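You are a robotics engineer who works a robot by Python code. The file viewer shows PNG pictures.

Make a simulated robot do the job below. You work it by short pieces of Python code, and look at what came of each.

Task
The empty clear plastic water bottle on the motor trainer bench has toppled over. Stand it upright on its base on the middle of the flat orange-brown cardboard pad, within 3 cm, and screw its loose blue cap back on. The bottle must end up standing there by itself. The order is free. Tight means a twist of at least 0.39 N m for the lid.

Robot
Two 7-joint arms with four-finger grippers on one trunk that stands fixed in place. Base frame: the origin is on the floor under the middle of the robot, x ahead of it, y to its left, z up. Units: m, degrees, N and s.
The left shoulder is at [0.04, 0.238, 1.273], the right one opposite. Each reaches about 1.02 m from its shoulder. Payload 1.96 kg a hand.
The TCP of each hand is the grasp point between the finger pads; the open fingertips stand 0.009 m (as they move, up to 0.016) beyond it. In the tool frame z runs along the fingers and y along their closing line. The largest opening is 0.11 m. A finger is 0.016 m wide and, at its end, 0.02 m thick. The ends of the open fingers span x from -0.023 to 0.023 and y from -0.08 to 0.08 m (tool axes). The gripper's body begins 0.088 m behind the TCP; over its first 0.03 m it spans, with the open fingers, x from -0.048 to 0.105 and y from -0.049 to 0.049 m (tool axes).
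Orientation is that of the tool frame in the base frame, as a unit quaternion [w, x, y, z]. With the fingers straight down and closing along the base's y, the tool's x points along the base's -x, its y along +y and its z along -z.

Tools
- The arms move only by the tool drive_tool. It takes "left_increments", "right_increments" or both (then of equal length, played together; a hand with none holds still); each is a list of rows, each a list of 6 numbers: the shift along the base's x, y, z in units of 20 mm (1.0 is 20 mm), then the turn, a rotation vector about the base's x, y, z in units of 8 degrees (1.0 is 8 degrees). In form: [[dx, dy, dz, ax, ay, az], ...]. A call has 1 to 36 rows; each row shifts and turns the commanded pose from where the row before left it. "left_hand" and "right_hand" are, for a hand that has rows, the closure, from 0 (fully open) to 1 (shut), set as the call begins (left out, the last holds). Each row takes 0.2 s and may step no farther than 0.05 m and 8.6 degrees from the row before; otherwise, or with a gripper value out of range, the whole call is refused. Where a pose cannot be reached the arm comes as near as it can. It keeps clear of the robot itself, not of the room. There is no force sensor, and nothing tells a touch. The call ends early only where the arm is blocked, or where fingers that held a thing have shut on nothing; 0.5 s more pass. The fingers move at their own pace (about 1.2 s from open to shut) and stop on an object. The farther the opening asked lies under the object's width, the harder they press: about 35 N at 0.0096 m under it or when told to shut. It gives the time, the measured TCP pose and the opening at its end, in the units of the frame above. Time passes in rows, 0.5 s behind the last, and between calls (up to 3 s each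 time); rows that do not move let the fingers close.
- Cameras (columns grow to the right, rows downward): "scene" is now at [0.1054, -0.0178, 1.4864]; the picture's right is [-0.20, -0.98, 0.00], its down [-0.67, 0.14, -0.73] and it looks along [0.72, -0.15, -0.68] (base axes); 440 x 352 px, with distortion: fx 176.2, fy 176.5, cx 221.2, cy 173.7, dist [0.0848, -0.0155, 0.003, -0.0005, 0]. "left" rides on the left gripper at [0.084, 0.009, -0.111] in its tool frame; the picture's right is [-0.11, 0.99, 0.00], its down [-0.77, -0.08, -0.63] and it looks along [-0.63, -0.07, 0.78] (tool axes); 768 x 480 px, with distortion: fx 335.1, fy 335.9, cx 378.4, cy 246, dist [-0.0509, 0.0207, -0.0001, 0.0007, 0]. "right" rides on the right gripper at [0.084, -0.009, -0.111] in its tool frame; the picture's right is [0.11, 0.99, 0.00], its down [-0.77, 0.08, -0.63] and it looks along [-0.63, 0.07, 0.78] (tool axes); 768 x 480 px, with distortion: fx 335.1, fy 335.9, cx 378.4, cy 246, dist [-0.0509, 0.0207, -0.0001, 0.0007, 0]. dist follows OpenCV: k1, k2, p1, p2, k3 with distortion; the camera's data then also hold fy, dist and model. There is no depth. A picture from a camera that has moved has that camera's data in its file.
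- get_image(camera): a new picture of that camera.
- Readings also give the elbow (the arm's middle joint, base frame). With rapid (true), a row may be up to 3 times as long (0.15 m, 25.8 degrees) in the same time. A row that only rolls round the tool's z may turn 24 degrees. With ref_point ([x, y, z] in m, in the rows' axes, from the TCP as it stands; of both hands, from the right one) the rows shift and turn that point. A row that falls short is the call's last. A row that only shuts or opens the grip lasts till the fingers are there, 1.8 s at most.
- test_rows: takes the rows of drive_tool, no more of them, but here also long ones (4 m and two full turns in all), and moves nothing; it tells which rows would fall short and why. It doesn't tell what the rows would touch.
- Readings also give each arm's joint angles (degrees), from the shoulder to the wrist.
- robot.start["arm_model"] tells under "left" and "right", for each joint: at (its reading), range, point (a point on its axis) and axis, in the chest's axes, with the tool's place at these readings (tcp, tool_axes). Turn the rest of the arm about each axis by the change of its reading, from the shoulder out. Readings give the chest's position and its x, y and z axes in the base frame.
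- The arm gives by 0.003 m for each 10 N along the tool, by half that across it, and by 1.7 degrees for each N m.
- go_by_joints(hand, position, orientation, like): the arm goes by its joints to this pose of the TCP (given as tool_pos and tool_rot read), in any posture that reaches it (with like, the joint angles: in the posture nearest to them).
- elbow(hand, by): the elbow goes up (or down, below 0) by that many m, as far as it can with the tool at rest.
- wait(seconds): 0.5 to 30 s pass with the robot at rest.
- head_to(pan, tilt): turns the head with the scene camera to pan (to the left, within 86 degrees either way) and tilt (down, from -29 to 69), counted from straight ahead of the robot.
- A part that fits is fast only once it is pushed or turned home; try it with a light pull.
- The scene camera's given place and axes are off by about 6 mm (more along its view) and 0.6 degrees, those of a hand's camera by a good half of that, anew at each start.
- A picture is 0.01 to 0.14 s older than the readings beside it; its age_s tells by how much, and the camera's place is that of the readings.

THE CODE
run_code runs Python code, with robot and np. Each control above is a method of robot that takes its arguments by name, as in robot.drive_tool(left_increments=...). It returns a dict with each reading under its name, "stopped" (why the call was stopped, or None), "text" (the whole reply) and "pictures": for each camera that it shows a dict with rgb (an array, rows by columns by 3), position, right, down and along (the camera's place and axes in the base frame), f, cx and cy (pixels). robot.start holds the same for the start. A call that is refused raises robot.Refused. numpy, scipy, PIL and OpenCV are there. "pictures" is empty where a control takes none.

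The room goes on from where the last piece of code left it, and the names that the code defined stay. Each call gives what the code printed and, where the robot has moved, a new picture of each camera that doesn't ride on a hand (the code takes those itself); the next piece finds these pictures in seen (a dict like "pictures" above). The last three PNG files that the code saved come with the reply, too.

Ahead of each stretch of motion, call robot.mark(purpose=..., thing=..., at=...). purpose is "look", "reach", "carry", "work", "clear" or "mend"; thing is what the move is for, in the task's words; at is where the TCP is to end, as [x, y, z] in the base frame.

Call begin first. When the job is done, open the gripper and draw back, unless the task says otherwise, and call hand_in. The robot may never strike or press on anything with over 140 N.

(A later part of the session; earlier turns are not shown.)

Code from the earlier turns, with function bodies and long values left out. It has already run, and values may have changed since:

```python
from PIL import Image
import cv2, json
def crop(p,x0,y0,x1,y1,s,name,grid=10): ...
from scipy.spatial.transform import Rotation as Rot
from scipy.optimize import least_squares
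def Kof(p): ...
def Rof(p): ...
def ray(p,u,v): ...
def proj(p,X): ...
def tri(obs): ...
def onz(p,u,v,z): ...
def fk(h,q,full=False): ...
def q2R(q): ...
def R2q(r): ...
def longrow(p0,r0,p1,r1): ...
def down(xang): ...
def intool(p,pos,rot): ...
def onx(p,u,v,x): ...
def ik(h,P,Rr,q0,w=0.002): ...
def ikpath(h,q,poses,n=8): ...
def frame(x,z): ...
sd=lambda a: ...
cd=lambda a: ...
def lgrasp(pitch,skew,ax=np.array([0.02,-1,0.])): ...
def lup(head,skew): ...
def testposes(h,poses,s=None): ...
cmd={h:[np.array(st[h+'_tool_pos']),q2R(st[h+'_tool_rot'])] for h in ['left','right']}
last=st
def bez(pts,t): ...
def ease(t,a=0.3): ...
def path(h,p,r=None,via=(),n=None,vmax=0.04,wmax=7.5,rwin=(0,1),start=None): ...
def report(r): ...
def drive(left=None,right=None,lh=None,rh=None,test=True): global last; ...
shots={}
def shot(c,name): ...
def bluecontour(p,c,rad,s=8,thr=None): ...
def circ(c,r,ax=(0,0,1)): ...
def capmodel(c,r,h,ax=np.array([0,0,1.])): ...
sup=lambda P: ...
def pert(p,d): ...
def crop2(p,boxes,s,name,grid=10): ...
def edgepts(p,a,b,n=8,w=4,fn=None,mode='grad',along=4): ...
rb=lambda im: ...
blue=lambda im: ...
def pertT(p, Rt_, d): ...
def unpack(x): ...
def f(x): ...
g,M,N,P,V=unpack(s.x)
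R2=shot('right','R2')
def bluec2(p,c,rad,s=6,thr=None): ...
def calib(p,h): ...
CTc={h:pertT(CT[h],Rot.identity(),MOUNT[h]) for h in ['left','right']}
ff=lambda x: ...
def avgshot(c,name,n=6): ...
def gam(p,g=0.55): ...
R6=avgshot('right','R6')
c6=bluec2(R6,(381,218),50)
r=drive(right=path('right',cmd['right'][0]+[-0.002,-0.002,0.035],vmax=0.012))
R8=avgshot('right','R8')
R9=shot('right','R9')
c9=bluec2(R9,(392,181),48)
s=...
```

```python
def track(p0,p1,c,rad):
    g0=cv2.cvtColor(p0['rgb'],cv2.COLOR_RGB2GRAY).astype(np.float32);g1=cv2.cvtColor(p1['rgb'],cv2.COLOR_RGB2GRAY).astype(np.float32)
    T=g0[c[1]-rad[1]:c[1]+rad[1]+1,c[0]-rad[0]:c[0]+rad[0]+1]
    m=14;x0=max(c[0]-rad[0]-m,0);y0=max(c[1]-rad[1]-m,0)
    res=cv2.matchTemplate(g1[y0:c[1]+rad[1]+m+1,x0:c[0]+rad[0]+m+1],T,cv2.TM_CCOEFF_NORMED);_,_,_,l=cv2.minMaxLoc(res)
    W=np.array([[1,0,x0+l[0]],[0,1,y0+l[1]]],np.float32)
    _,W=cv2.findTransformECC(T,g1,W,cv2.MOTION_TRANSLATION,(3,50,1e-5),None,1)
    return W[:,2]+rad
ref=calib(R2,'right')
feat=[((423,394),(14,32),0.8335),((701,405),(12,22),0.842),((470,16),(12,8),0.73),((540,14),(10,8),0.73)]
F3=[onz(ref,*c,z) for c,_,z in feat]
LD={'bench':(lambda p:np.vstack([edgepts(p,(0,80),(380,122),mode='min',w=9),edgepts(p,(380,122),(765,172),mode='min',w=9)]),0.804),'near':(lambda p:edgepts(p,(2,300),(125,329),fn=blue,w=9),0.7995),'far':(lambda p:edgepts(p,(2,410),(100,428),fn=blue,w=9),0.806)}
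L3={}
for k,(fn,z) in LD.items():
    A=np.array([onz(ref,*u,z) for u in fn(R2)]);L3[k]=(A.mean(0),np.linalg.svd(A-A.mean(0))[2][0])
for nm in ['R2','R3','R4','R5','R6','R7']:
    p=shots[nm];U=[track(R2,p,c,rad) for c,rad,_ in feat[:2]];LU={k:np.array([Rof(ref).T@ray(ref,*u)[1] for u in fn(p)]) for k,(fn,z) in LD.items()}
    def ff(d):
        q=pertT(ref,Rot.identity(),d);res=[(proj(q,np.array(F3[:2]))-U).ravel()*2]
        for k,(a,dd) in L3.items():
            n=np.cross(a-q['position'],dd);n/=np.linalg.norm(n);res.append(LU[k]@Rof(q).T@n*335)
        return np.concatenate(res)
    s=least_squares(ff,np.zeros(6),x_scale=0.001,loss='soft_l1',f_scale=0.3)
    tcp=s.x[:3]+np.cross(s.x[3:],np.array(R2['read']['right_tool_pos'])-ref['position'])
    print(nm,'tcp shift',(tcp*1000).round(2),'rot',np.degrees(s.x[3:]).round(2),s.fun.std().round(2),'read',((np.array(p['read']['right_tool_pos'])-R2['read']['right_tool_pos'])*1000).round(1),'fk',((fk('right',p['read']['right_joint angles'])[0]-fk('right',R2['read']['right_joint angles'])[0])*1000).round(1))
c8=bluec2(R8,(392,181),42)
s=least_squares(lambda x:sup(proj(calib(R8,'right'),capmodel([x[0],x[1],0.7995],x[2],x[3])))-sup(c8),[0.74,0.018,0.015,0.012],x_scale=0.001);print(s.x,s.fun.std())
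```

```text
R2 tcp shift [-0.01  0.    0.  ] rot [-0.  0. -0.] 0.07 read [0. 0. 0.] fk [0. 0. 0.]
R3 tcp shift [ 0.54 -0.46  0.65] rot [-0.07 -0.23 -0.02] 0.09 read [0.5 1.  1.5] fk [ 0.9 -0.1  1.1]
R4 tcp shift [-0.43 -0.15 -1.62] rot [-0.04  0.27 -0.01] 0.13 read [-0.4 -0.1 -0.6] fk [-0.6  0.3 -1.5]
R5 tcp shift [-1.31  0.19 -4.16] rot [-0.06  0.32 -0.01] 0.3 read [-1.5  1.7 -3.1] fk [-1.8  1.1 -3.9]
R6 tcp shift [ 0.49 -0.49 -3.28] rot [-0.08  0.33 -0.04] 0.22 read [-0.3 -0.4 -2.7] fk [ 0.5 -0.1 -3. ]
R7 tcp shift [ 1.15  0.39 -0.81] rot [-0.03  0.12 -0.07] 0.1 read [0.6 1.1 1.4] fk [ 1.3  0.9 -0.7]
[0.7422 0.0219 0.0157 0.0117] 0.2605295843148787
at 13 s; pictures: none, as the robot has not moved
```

```python
robot.mark(purpose='mend',thing='blue cap',at=[0.7425,0.022,0.816])
r=drive(right=[[0]*6]+path('right',[0.7428,0.0221,0.8143],via=[[0.7428,0.0221,0.84]],vmax=0.011),rh=0.66)
R10=avgshot('right','R10',3)
def capfit(p,c=(381,218)):
    cc=bluec2(p,c,50)
    s=least_squares(lambda x:sup(proj(CTc['right'],capmodel(x[:3],0.0153,x[3],np.array([0,0,-1.]))))-sup(cc),[0,0,0.018,0.012],x_scale=0.001);print(s.x,s.fun.std())
    s=least_squares(lambda x:sup(proj(CTc['right'],capmodel([x[0],x[1],0.0173],x[2],x[3],np.array([0,0,-1.]))))-sup(cc),[0,0,0.015,0.012],x_scale=0.001);print('z fixed',s.x,s.fun.std())
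capfit(R10)
crop(gam(R10),270,150,510,310,5,'a.png')
```

```text
left pos [0.3968 0.2051 1.3088] err mm [-0.1  0.1  0.1] rot err [0. 0. 0.] open 0.1101 q [116.5, 44.9, -76.9, 122.5, -104.8, 132.7, -139.2]
right pos [0.7446 0.021  0.8163] err mm [ 1.8 -1.1  2. ] rot err [ 0.13  0.1  -0.05] open 0.0377 q [71.4, -9.8, -86.9, 21.9, -129.2, 89.9, -161.7]
t 15.1 stopped None
[ 0.0005 -0.0009  0.0211  0.0147] 0.5234400867702813
z fixed [ 0.0029 -0.0011  0.0149  0.0143] 0.5237450176449688
at 15 s; pictures: scene, a.png
```

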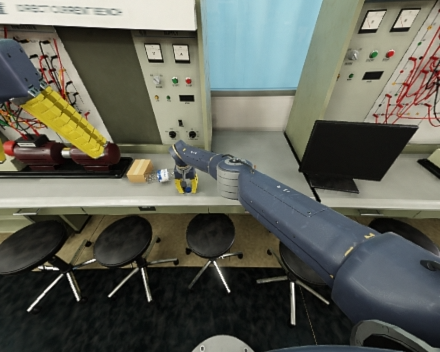

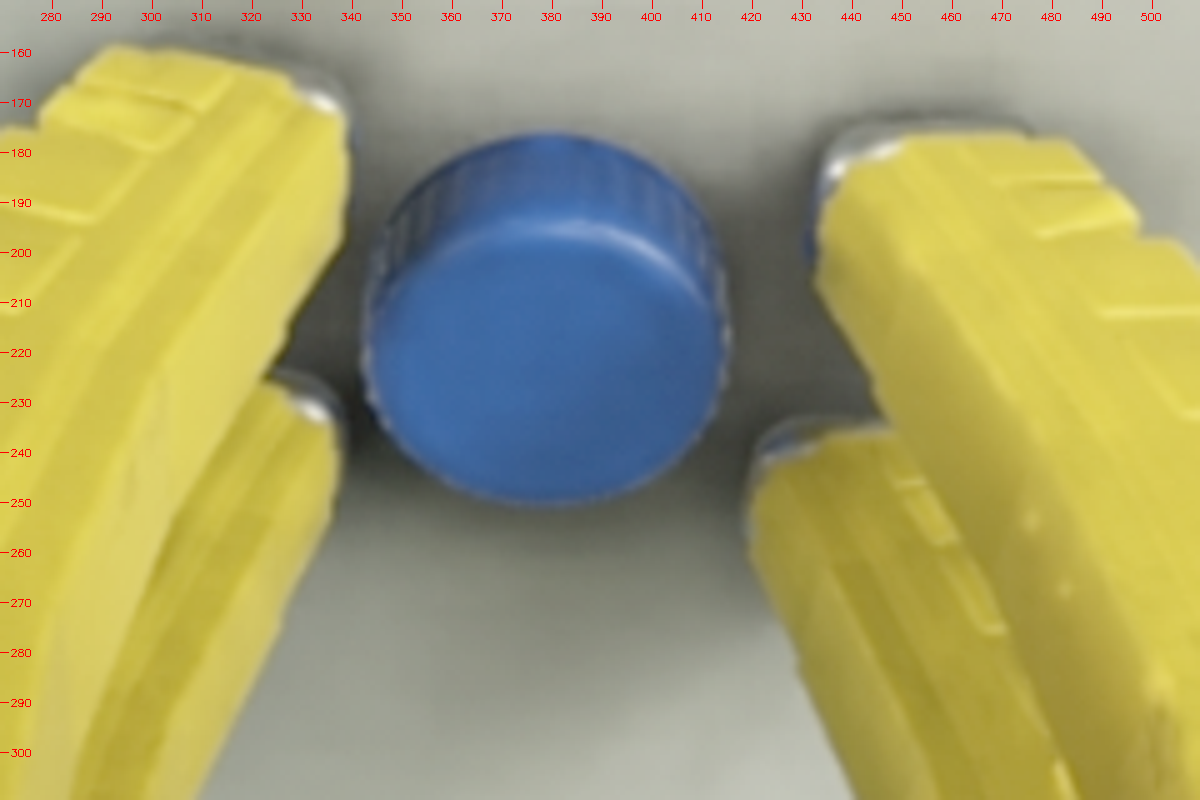

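```python
robot.mark(purpose='mend',thing='blue cap',at=[0.742,0.021,0.816])
r=drive(right=[[-0.0015/0.02,-0.001/0.02,0,0,0,0]])
R11=avgshot('right','R11',3);capfit(R11);crop(gam(R11),330,165,435,265,9,'a.png')
r=drive(right=[[0]*6],rh=0.88)
R12=avgshot('right','R12',3)
crop(gam(R12),270,150,510,310,5,'b.png');crop(gam(R12),330,165,435,265,9,'c.png')
```

```text
left pos [0.3968 0.2053 1.3087] err mm [-0.1  0.3  0. ] rot err [0. 0. 0.] open 0.1101 q [116.5, 45.0, -76.9, 122.5, -104.8, 132.7, -139.2]
right pos [0.7425 0.0213 0.8169] err mm [1.2 0.2 2.6] rot err [ 0.13  0.1  -0.05] open 0.0377 q [71.3, -8.4, -87.2, 25.0, -129.6, 90.2, -160.0]
t 15.8 stopped None
[0.0014 0.0003 0.016  0.0124] 0.5392640557837495
z fixed [0.0005 0.0004 0.0155 0.0125] 0.5396890488321786
left pos [0.3969 0.205  1.3087] err mm [0. 0. 0.] rot err [0. 0. 0.] open 0.1101 q [116.5, 44.9, -76.9, 122.5, -104.8, 132.7, -139.2]
right pos [0.7424 0.021  0.8172] err mm [ 1.1 -0.1  2.9] rot err [ 0.01  0.11 -0.05] open 0.0192 q [71.4, -8.3, -87.2, 25.1, -129.6, 90.3, -159.9]
t 16.8 stopped None
at 17 s; pictures: scene, a.png, b.png, c.png
```

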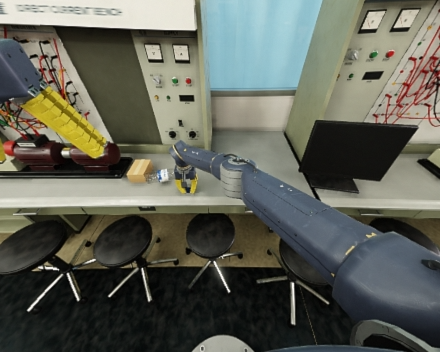

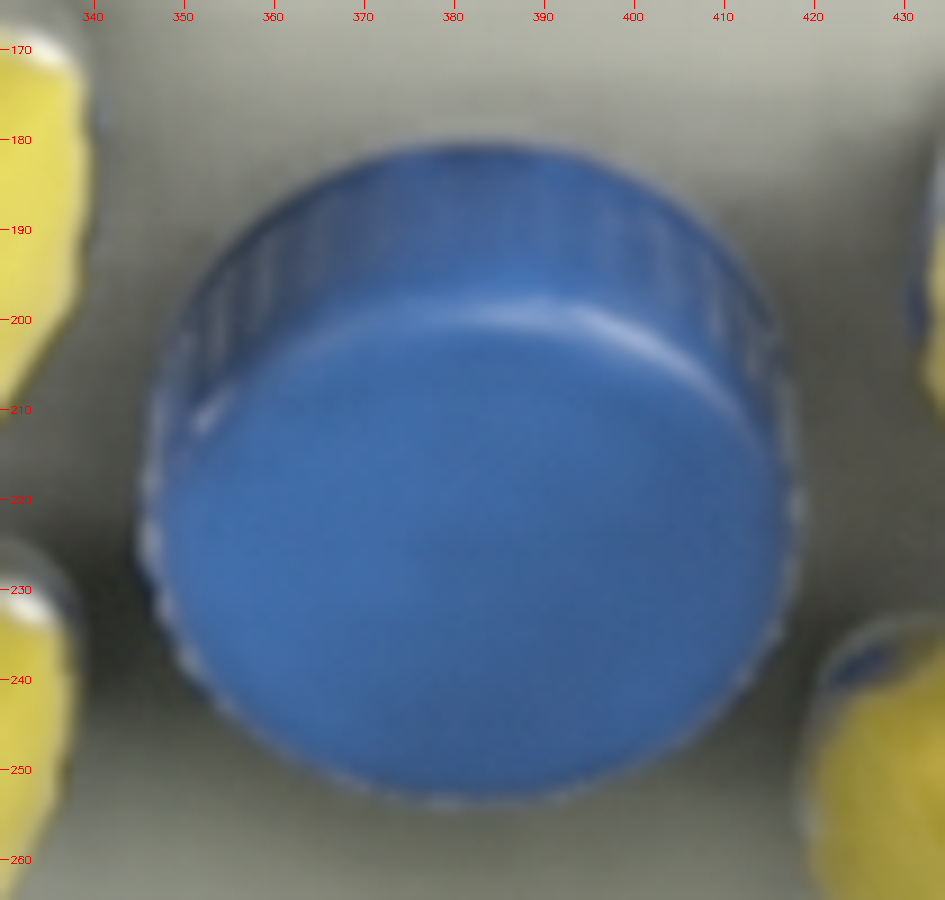

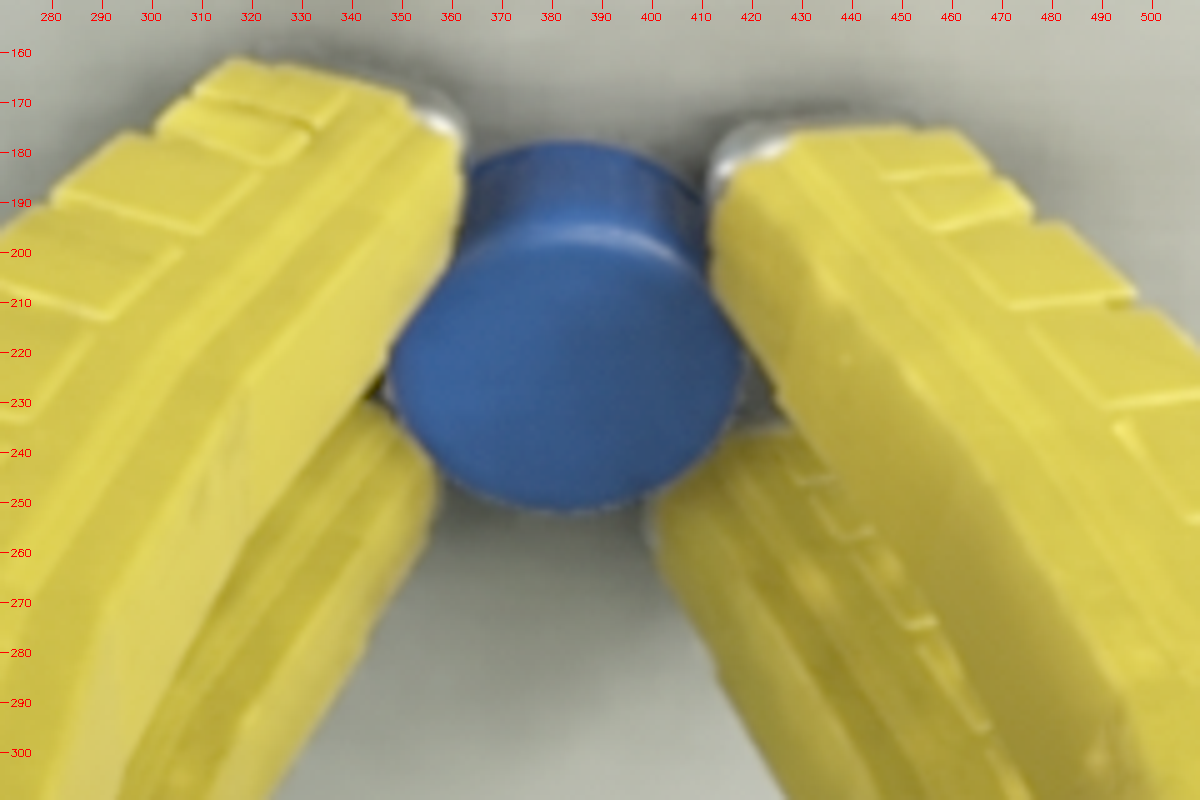

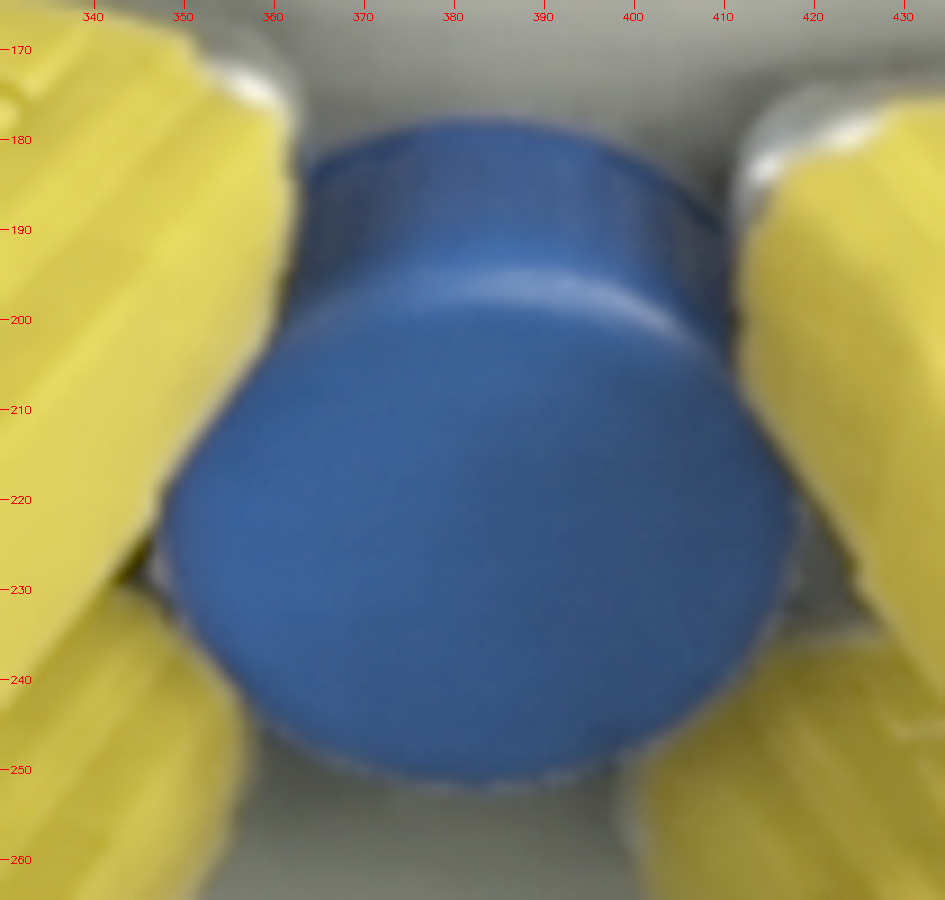

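```python
robot.mark(purpose='carry',thing='blue cap',at=[0.75,-0.11,1.11])
r=drive(right=path('right',cmd['right'][0]+[0.0,-0.012,0.05],via=[cmd['right'][0]+[0,0,0.025]],vmax=0.015))
R13=avgshot('right','R13',3)
crop(gam(R13),270,130,510,310,5,'b.png');crop(gam(R13),330,165,435,265,9,'c.png')
```

```text
left pos [0.3969 0.205  1.3087] err mm [0. 0. 0.] rot err [0. 0. 0.] open 0.1101 q [116.5, 45.0, -76.9, 122.5, -104.8, 132.7, -139.2]
right pos [0.7411 0.0073 0.8673] err mm [-0.2 -1.8  3. ] rot err [ 0.01  0.11 -0.05] open 0.0192 q [75.4, -1.8, -88.7, 38.7, -129.4, 95.5, -155.4]
t 18.2 stopped None
at 18 s; pictures: scene, b.png, c.png
```

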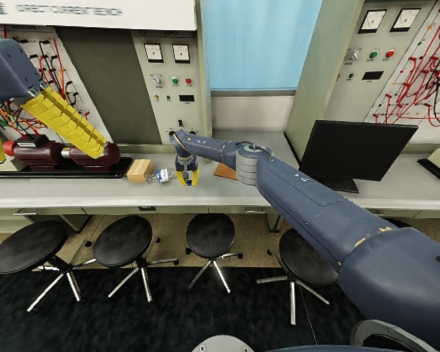

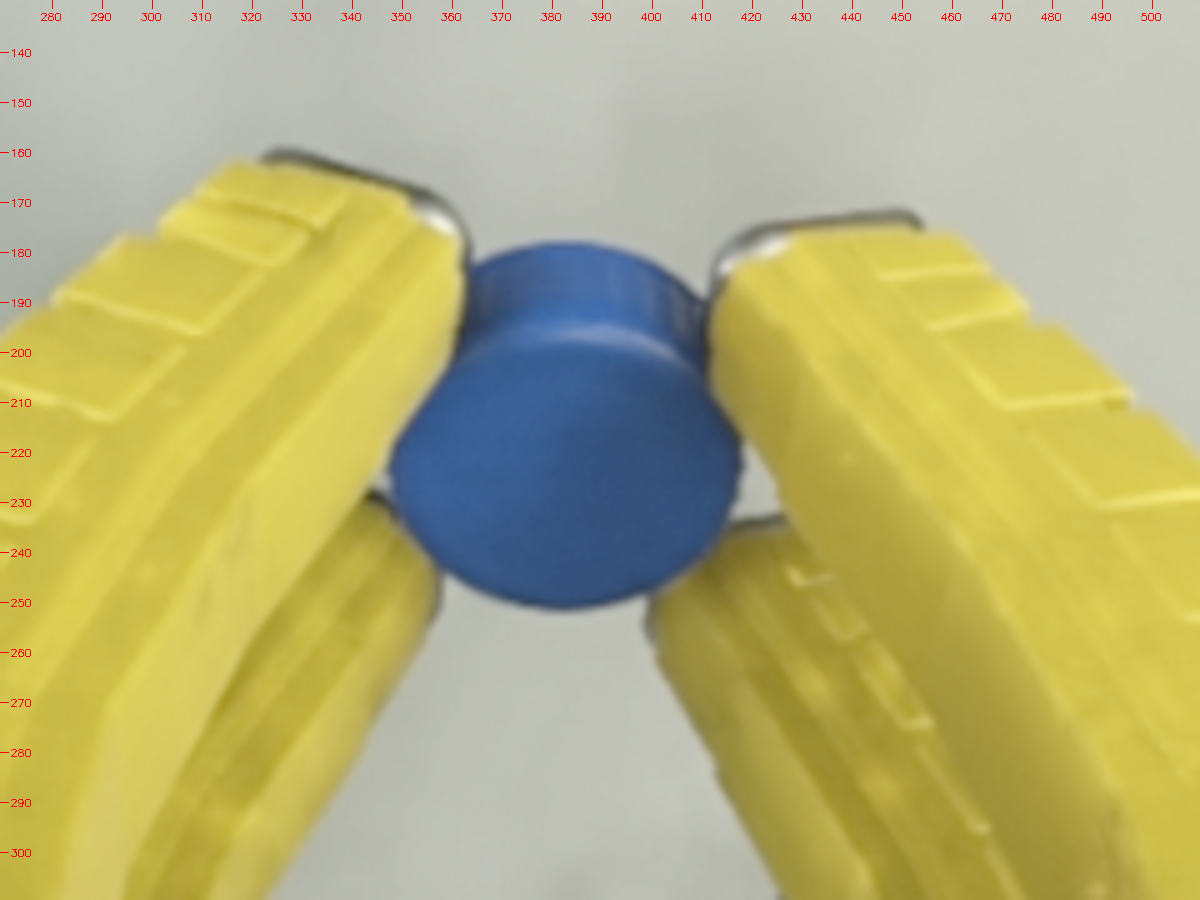

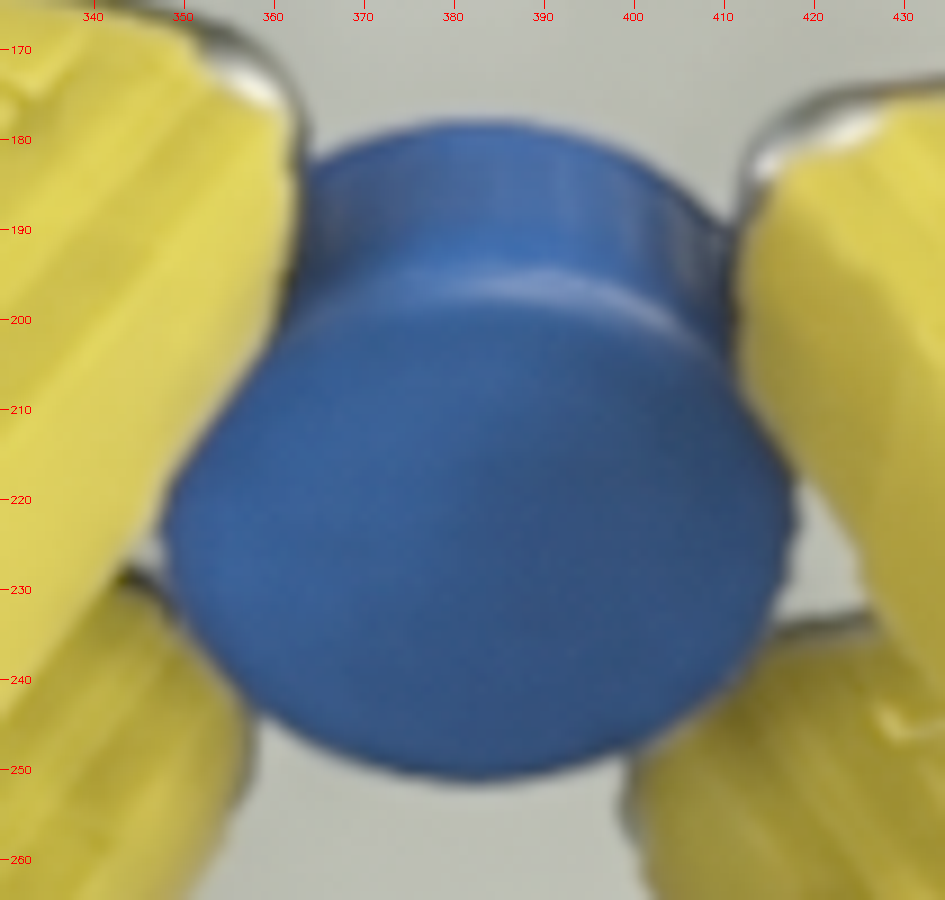

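```python
for nm in ['R1','R2','R4','R5','R6','R8','R10','R11','R12','R13']:
    rd=shots[nm]['read'];print(nm,((fk('right',rd['right_joint angles'])[0]-rd['right_tool_pos'])*1000).round(1))
Lc=V['L']
A=np.array([onz(Lc,*uv,0.8325) for uv in [(302.3,270.3),(308.3,270),(344,268.5),(364.5,267.6),(391.5,266.4)]]);print(A)
bax=np.array([0.03,-1,0]);G=np.array([0.8505,0.138,0.833]);gL=lgrasp(72,0,bax)
pre=G-0.085*gL.apply([0,0,1])
rl=path('left',pre,gL,via=[pre-0.2*gL.apply([0,0,1])+[0,0.03,0]],rwin=(0,0.9));n=len(rl)
rr_=path('right',[0.75,-0.11,1.11],down(166),via=[[0.745,-0.09,0.93]],n=14);rr_+=[[0]*6]*(n-14)
print(n,np.linalg.norm(np.array(rr_)[:,:3],axis=1).max())
robot.mark(purpose='reach',thing='water bottle',at=G.tolist())
r=drive(left=rl,right=rr_,lh=0.1)
L1=avgshot('left','L1',3);Image.fromarray(L1['rgb']).resize((1536,960),Image.BICUBIC).save('a.png')
R14=avgshot('right','R14',3);Image.fromarray(R14['rgb']).save('b.png')
```

```text
R1 [-0.5 -2.1  2.2]
R2 [-1.2 -0.7  1.9]
R4 [-1.4 -0.3  1. ]
R5 [-1.5 -1.3  1.2]
R6 [-0.5 -0.3  1.6]
R8 [-0.6  0.   0.6]
R10 [-2.   0.7  0.6]
R11 [-2.1 -1.3 -0.3]
R12 [-1.3 -1.8  0.6]
R13 [ 0.1 -1.1  1.4]
[[0.8556 0.0173 0.8325]
 [0.8548 0.0319 0.8325]
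 [0.8509 0.1179 0.8325]
 [0.8487 0.1667 0.8325]
 [0.8457 0.2307 0.8325]]
26 1.5951421011628089
left pos [0.8219 0.1378 0.912 ] err mm [-2.3  0.6 -1.8] rot err [ 0.07 -0.07 -0.07] open 0.0994 q [74.3, 14.6, -79.1, 53.1, -143.1, 86.0, -73.5]
right pos [ 0.7506 -0.1114  1.1123] err mm [ 0.6 -1.4  2.3] rot err [ 0.23 -0.03  0.22] open 0.0189 q [95.1, 14.6, -89.5, 56.7, -125.1, 115.3, -162.4]
t 23.8 stopped None
at 24 s; pictures: scene, a.png, b.png
```

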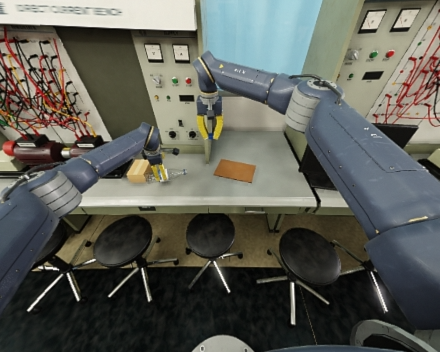

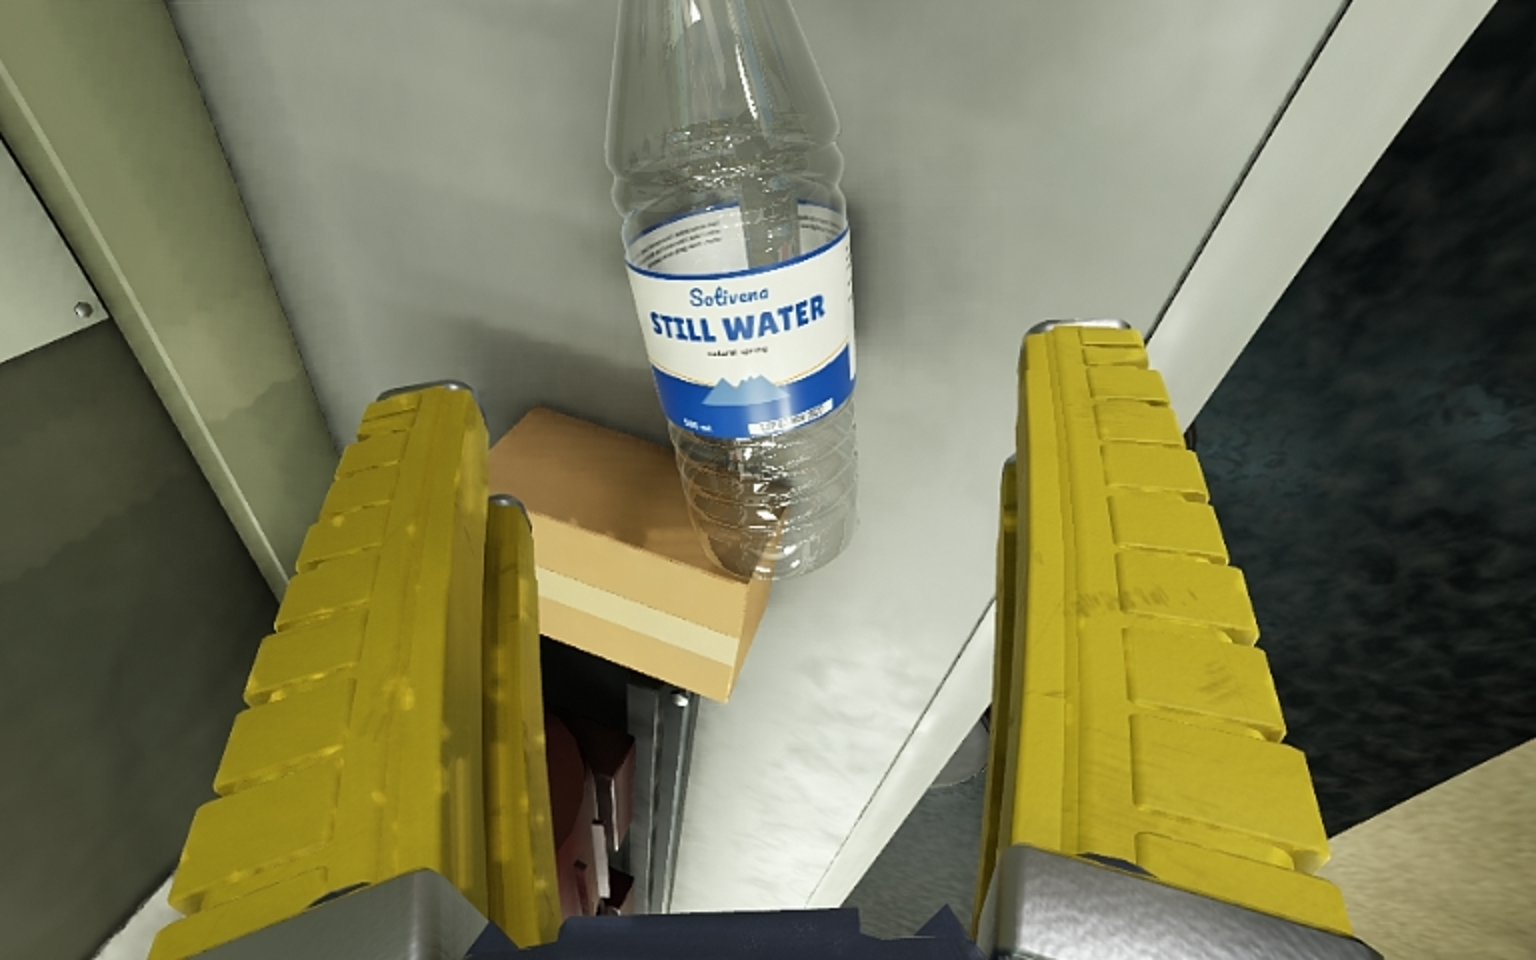

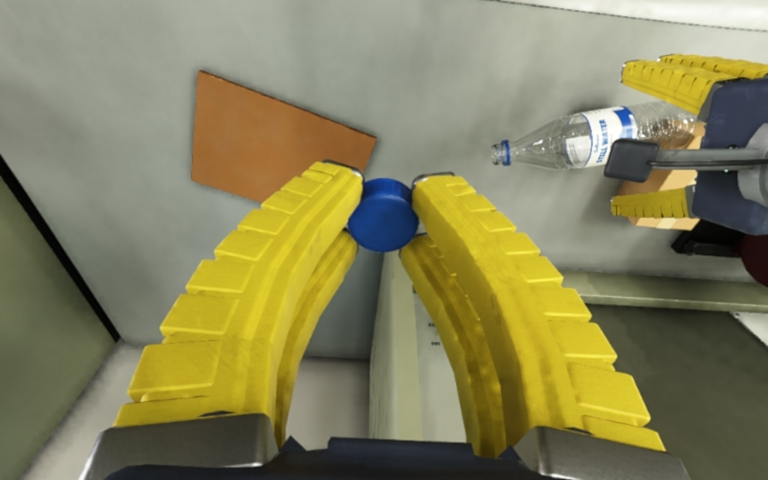

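```python
L1c=calib(L1,'left')
def tang(p,uv,c,ax):
    o,d=ray(p,*uv);n=np.cross(d,ax);n/=np.linalg.norm(n)
    Mx=np.array([d,-ax,n]).T;t=np.linalg.solve(Mx,c-o);return t[2],t[1]
h2=lambda u:((u[0]+.5)/2-.5,(u[1]+.5)/2-.5)
for zc in [0.831,0.8325]:
  c0=np.array([0.85,0.14,zc]);ax=np.array([0.042,-1,0]);ax/=np.linalg.norm(ax)
  for a,b in [((604,155),(841,125)),((623,245),(849,220)),((665,410),(856,380)),((690,510),(858,490))]:
    ta,tb=tang(L1c,h2(a),c0,ax),tang(L1c,h2(b),c0,ax);print(zc,np.round(ta,4),np.round(tb,4),'r',round(abs(ta[0]-tb[0])/2,4),'off',round((ta[0]+tb[0])/2,4))
R14c=calib(R14,'right')
print('pad',[onz(R14c,*u,0.806) for u in [(199,71),(377,138),(191,178)]])
crop(R14,480,130,530,175,16,'a.png',5);crop(gam(R14),330,165,435,265,9,'b.png')
R2c=calib(R2,'right')
c0=np.array([0.8539,0.0319,0.8325])
for a in [(399,374),(403,418),(408,373),(411,418.5),(417,367.3),(423,422),(423.5,367),(429,422),(425,365),(431.5,423),(432,370.5),(437,416)]: print(a,np.round(tang(R2c,a,c0,ax),4))
```

```text
0.831 [0.0355 0.0506] [-0.027   0.0491] r 0.0312 off 0.0042
0.831 [0.036  0.0274] [-0.0281  0.0249] r 0.0321 off 0.004
0.831 [ 0.0353 -0.0267] [-0.0285 -0.0261] r 0.0319 off 0.0034
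0.831 [ 0.0349 -0.0697] [-0.0279 -0.0719] r 0.0314 off 0.0035
0.8325 [0.0347 0.0508] [-0.0274  0.0494] r 0.031 off 0.0037
0.8325 [0.0353 0.0278] [-0.0285  0.0253] r 0.0319 off 0.0034
0.8325 [ 0.0345 -0.026 ] [-0.0288 -0.0252] r 0.0316 off 0.0028
0.8325 [ 0.0341 -0.0687] [-0.0282 -0.0707] r 0.0312 off 0.0029
pad [array([ 0.7215, -0.3149,  0.806 ]), array([ 0.8277, -0.1236,  0.806 ]), array([ 0.8483, -0.388 ,  0.806 ])]
(399, 374) [-0.0134  0.0135]
(403, 418) [0.0111 0.0133]
(408, 373) [-0.0136  0.0079]
(411, 418.5) [0.0117 0.0087]
(417, 367.3) [-0.0165  0.002 ]
(423, 422) [0.014  0.0019]
(423.5, 367) [-0.0163 -0.0019]
(429, 422) [ 0.0142 -0.0015]
(425, 365) [-0.0174 -0.003 ]
(431.5, 423) [ 0.0148 -0.0029]
(432, 370.5) [-0.0139 -0.0068]
(437, 416) [ 0.0113 -0.0065]
at 24 s; pictures: a.png, b.png
```

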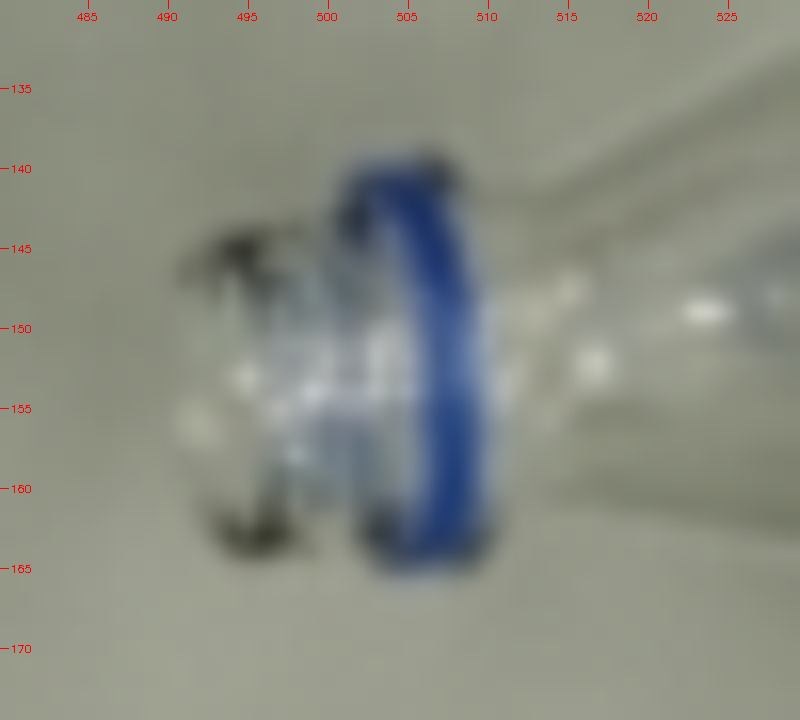

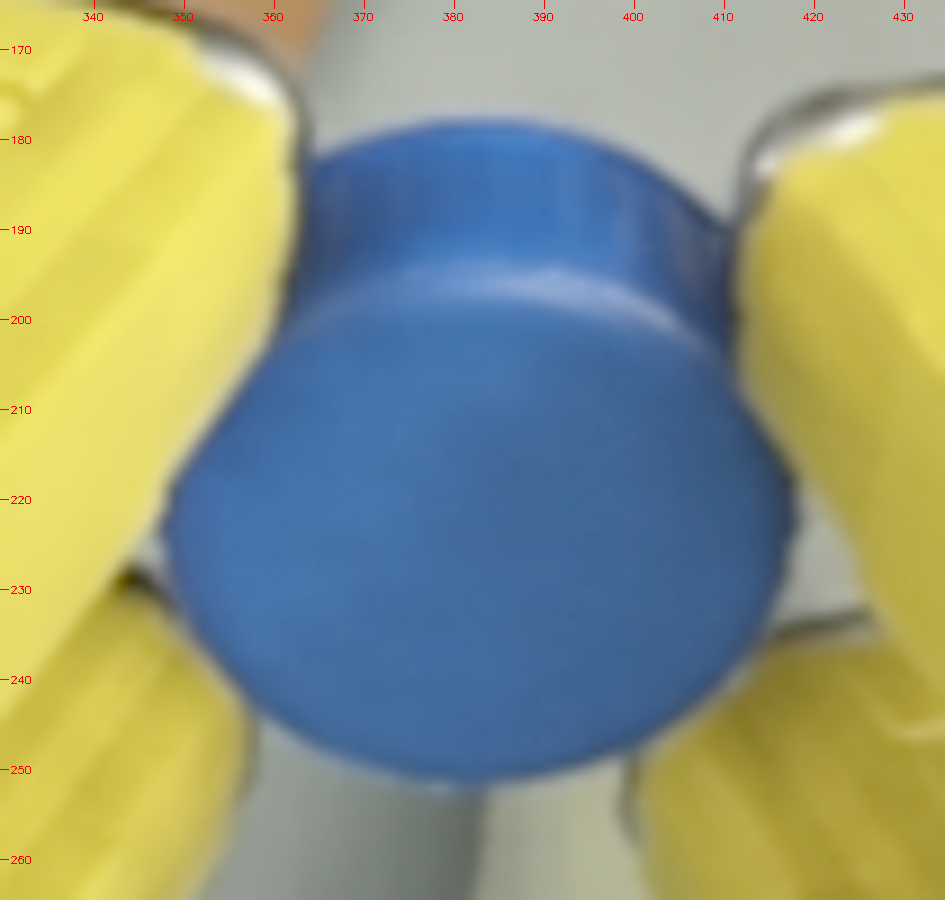

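```python
gL=lgrasp(72,0,np.array([0.048,-1,0]))
G=cmd['left'][0]+np.array([0.8533,0.138,0.833])-last['left_tool_pos'];print(G)
robot.mark(purpose='reach',thing='water bottle',at=[0.853,0.138,0.833])
r=drive(left=path('left',G,gL,vmax=0.018))
L2=avgshot('left','L2',3);Image.fromarray(L2['rgb']).resize((1536,960),Image.BICUBIC).save('a.png')
R15=avgshot('right','R15',3);crop(R15,480,50,768,250,4,'b.png',20)
```

```text
[0.8556 0.1374 0.8348]
left pos [0.8556 0.1363 0.8348] err mm [-0.  -1.1 -0. ] rot err [-0.26  0.43 -0.16] open 0.0994 q [71.1, 1.4, -75.2, 21.2, -137.3, 71.9, -85.1]
right pos [ 0.7506 -0.1113  1.1123] err mm [ 0.6 -1.3  2.3] rot err [ 0.21 -0.14  0.22] open 0.0189 q [95.1, 14.6, -89.5, 56.7, -125.1, 115.3, -162.5]
t 25.5 stopped None
at 25 s; pictures: scene, a.png, b.png
```

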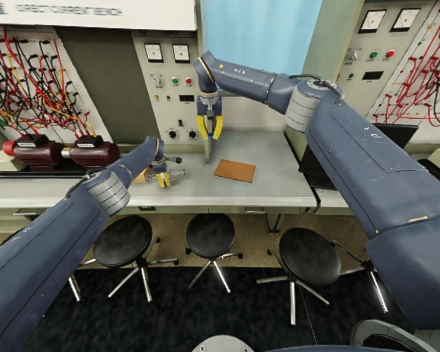

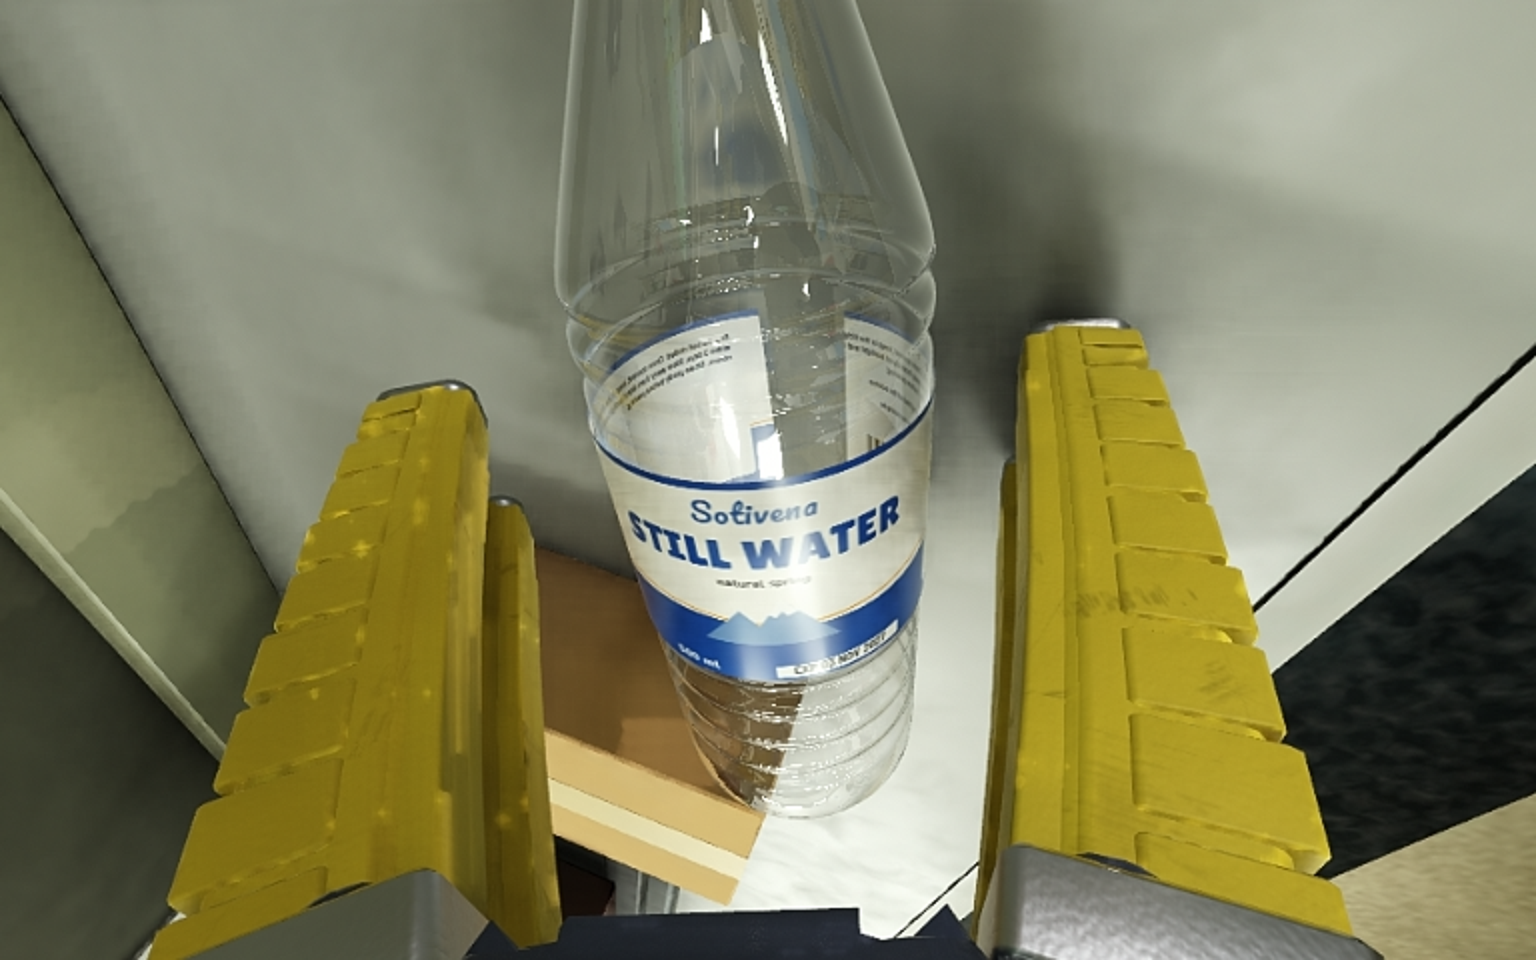

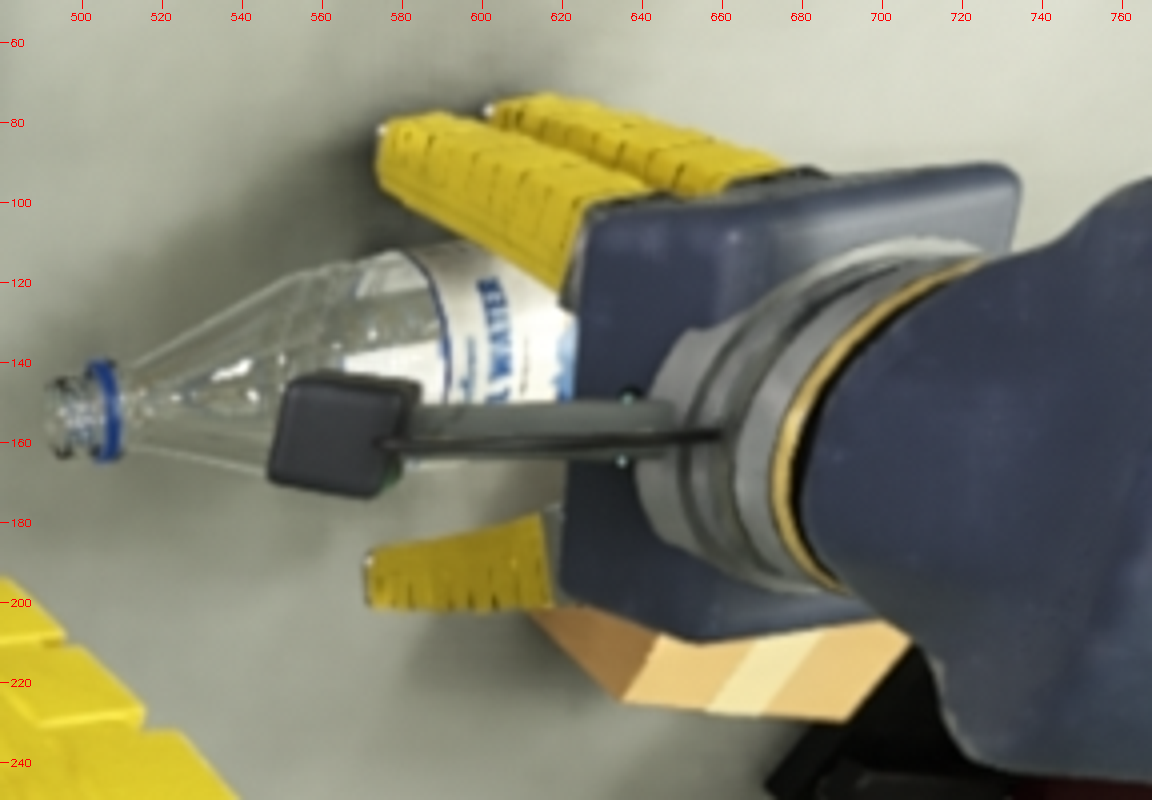

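```python
def bfit(p_cam,pairs,r=0.032):
    out=[]
    for a,b in pairs:
        f=lambda x:[abs(tang(p_cam,h2(a),np.array([0,x[0],x[1]]),np.array([1.,0,0]))[0])-r,abs(tang(p_cam,h2(b),np.array([0,x[0],x[1]]),np.array([1.,0,0]))[0])-r]
        s=least_squares(f,[0,0],x_scale=0.001);out.append([tang(p_cam,h2(a),np.array([0,*s.x]),np.array([1.,0,0]))[1],*s.x])
    return np.array(out)
print(bfit(CTc['left'],[((590,420),(934,385)),((655,625),(921,590))]))
ax=np.array([0.048,-1,0]);ax/=np.linalg.norm(ax)
L2c=calib(L2,'left')
for a,b,pp in [((590,420),(934,385),L2c),((655,625),(921,590),L2c),((623,245),(849,220),L1c),((665,410),(856,380),L1c)]:
    c0=np.array([0.853,0.14,0.8315]);ta,tb=tang(pp,h2(a),c0,ax),tang(pp,h2(b),c0,ax);print(np.round(ta,4),np.round(tb,4),'r',round(abs(ta[0]-tb[0])/2,4),'off',round((ta[0]+tb[0])/2,4))
```

```text
[[ 0.0227  0.0037  0.0006]
 [-0.0335  0.0039  0.0008]]
[0.0321 0.0238] [-0.033   0.0222] r 0.0326 off -0.0004
[ 0.032 -0.033] [-0.0329 -0.0316] r 0.0325 off -0.0005
[0.0331 0.0271] [-0.0313  0.0245] r 0.0322 off 0.0009
[ 0.0326 -0.0272] [-0.0314 -0.0265] r 0.032 off 0.0006
at 25 s; pictures: none, as the robot has not moved
```

```python
d=cmd['left'][1].apply([0,0.0037,0.0012])
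r=drive(left=[list(d/0.02)+[0,0,0]]+[[0]*6]*3,lh=0.56)
L3_=avgshot('left','L3',3);Image.fromarray(L3_['rgb']).resize((1536,960),Image.BICUBIC).save('a.png')
R16=avgshot('right','R16',3);crop(R16,480,50,768,250,4,'b.png',20)
```

```text
left pos [0.854  0.1361 0.8322] err mm [ 1.5 -1.2 -0.4] rot err [-0.02  0.18 -0.04] open 0.0626 q [70.7, 2.3, -75.7, 23.5, -137.8, 72.3, -83.8]
right pos [ 0.7506 -0.1114  1.1123] err mm [ 0.6 -1.4  2.3] rot err [ 0.23 -0.03  0.22] open 0.0189 q [95.1, 14.6, -89.5, 56.7, -125.1, 115.3, -162.4]
t 27.0 stopped None
at 27 s; pictures: scene, a.png, b.png
```

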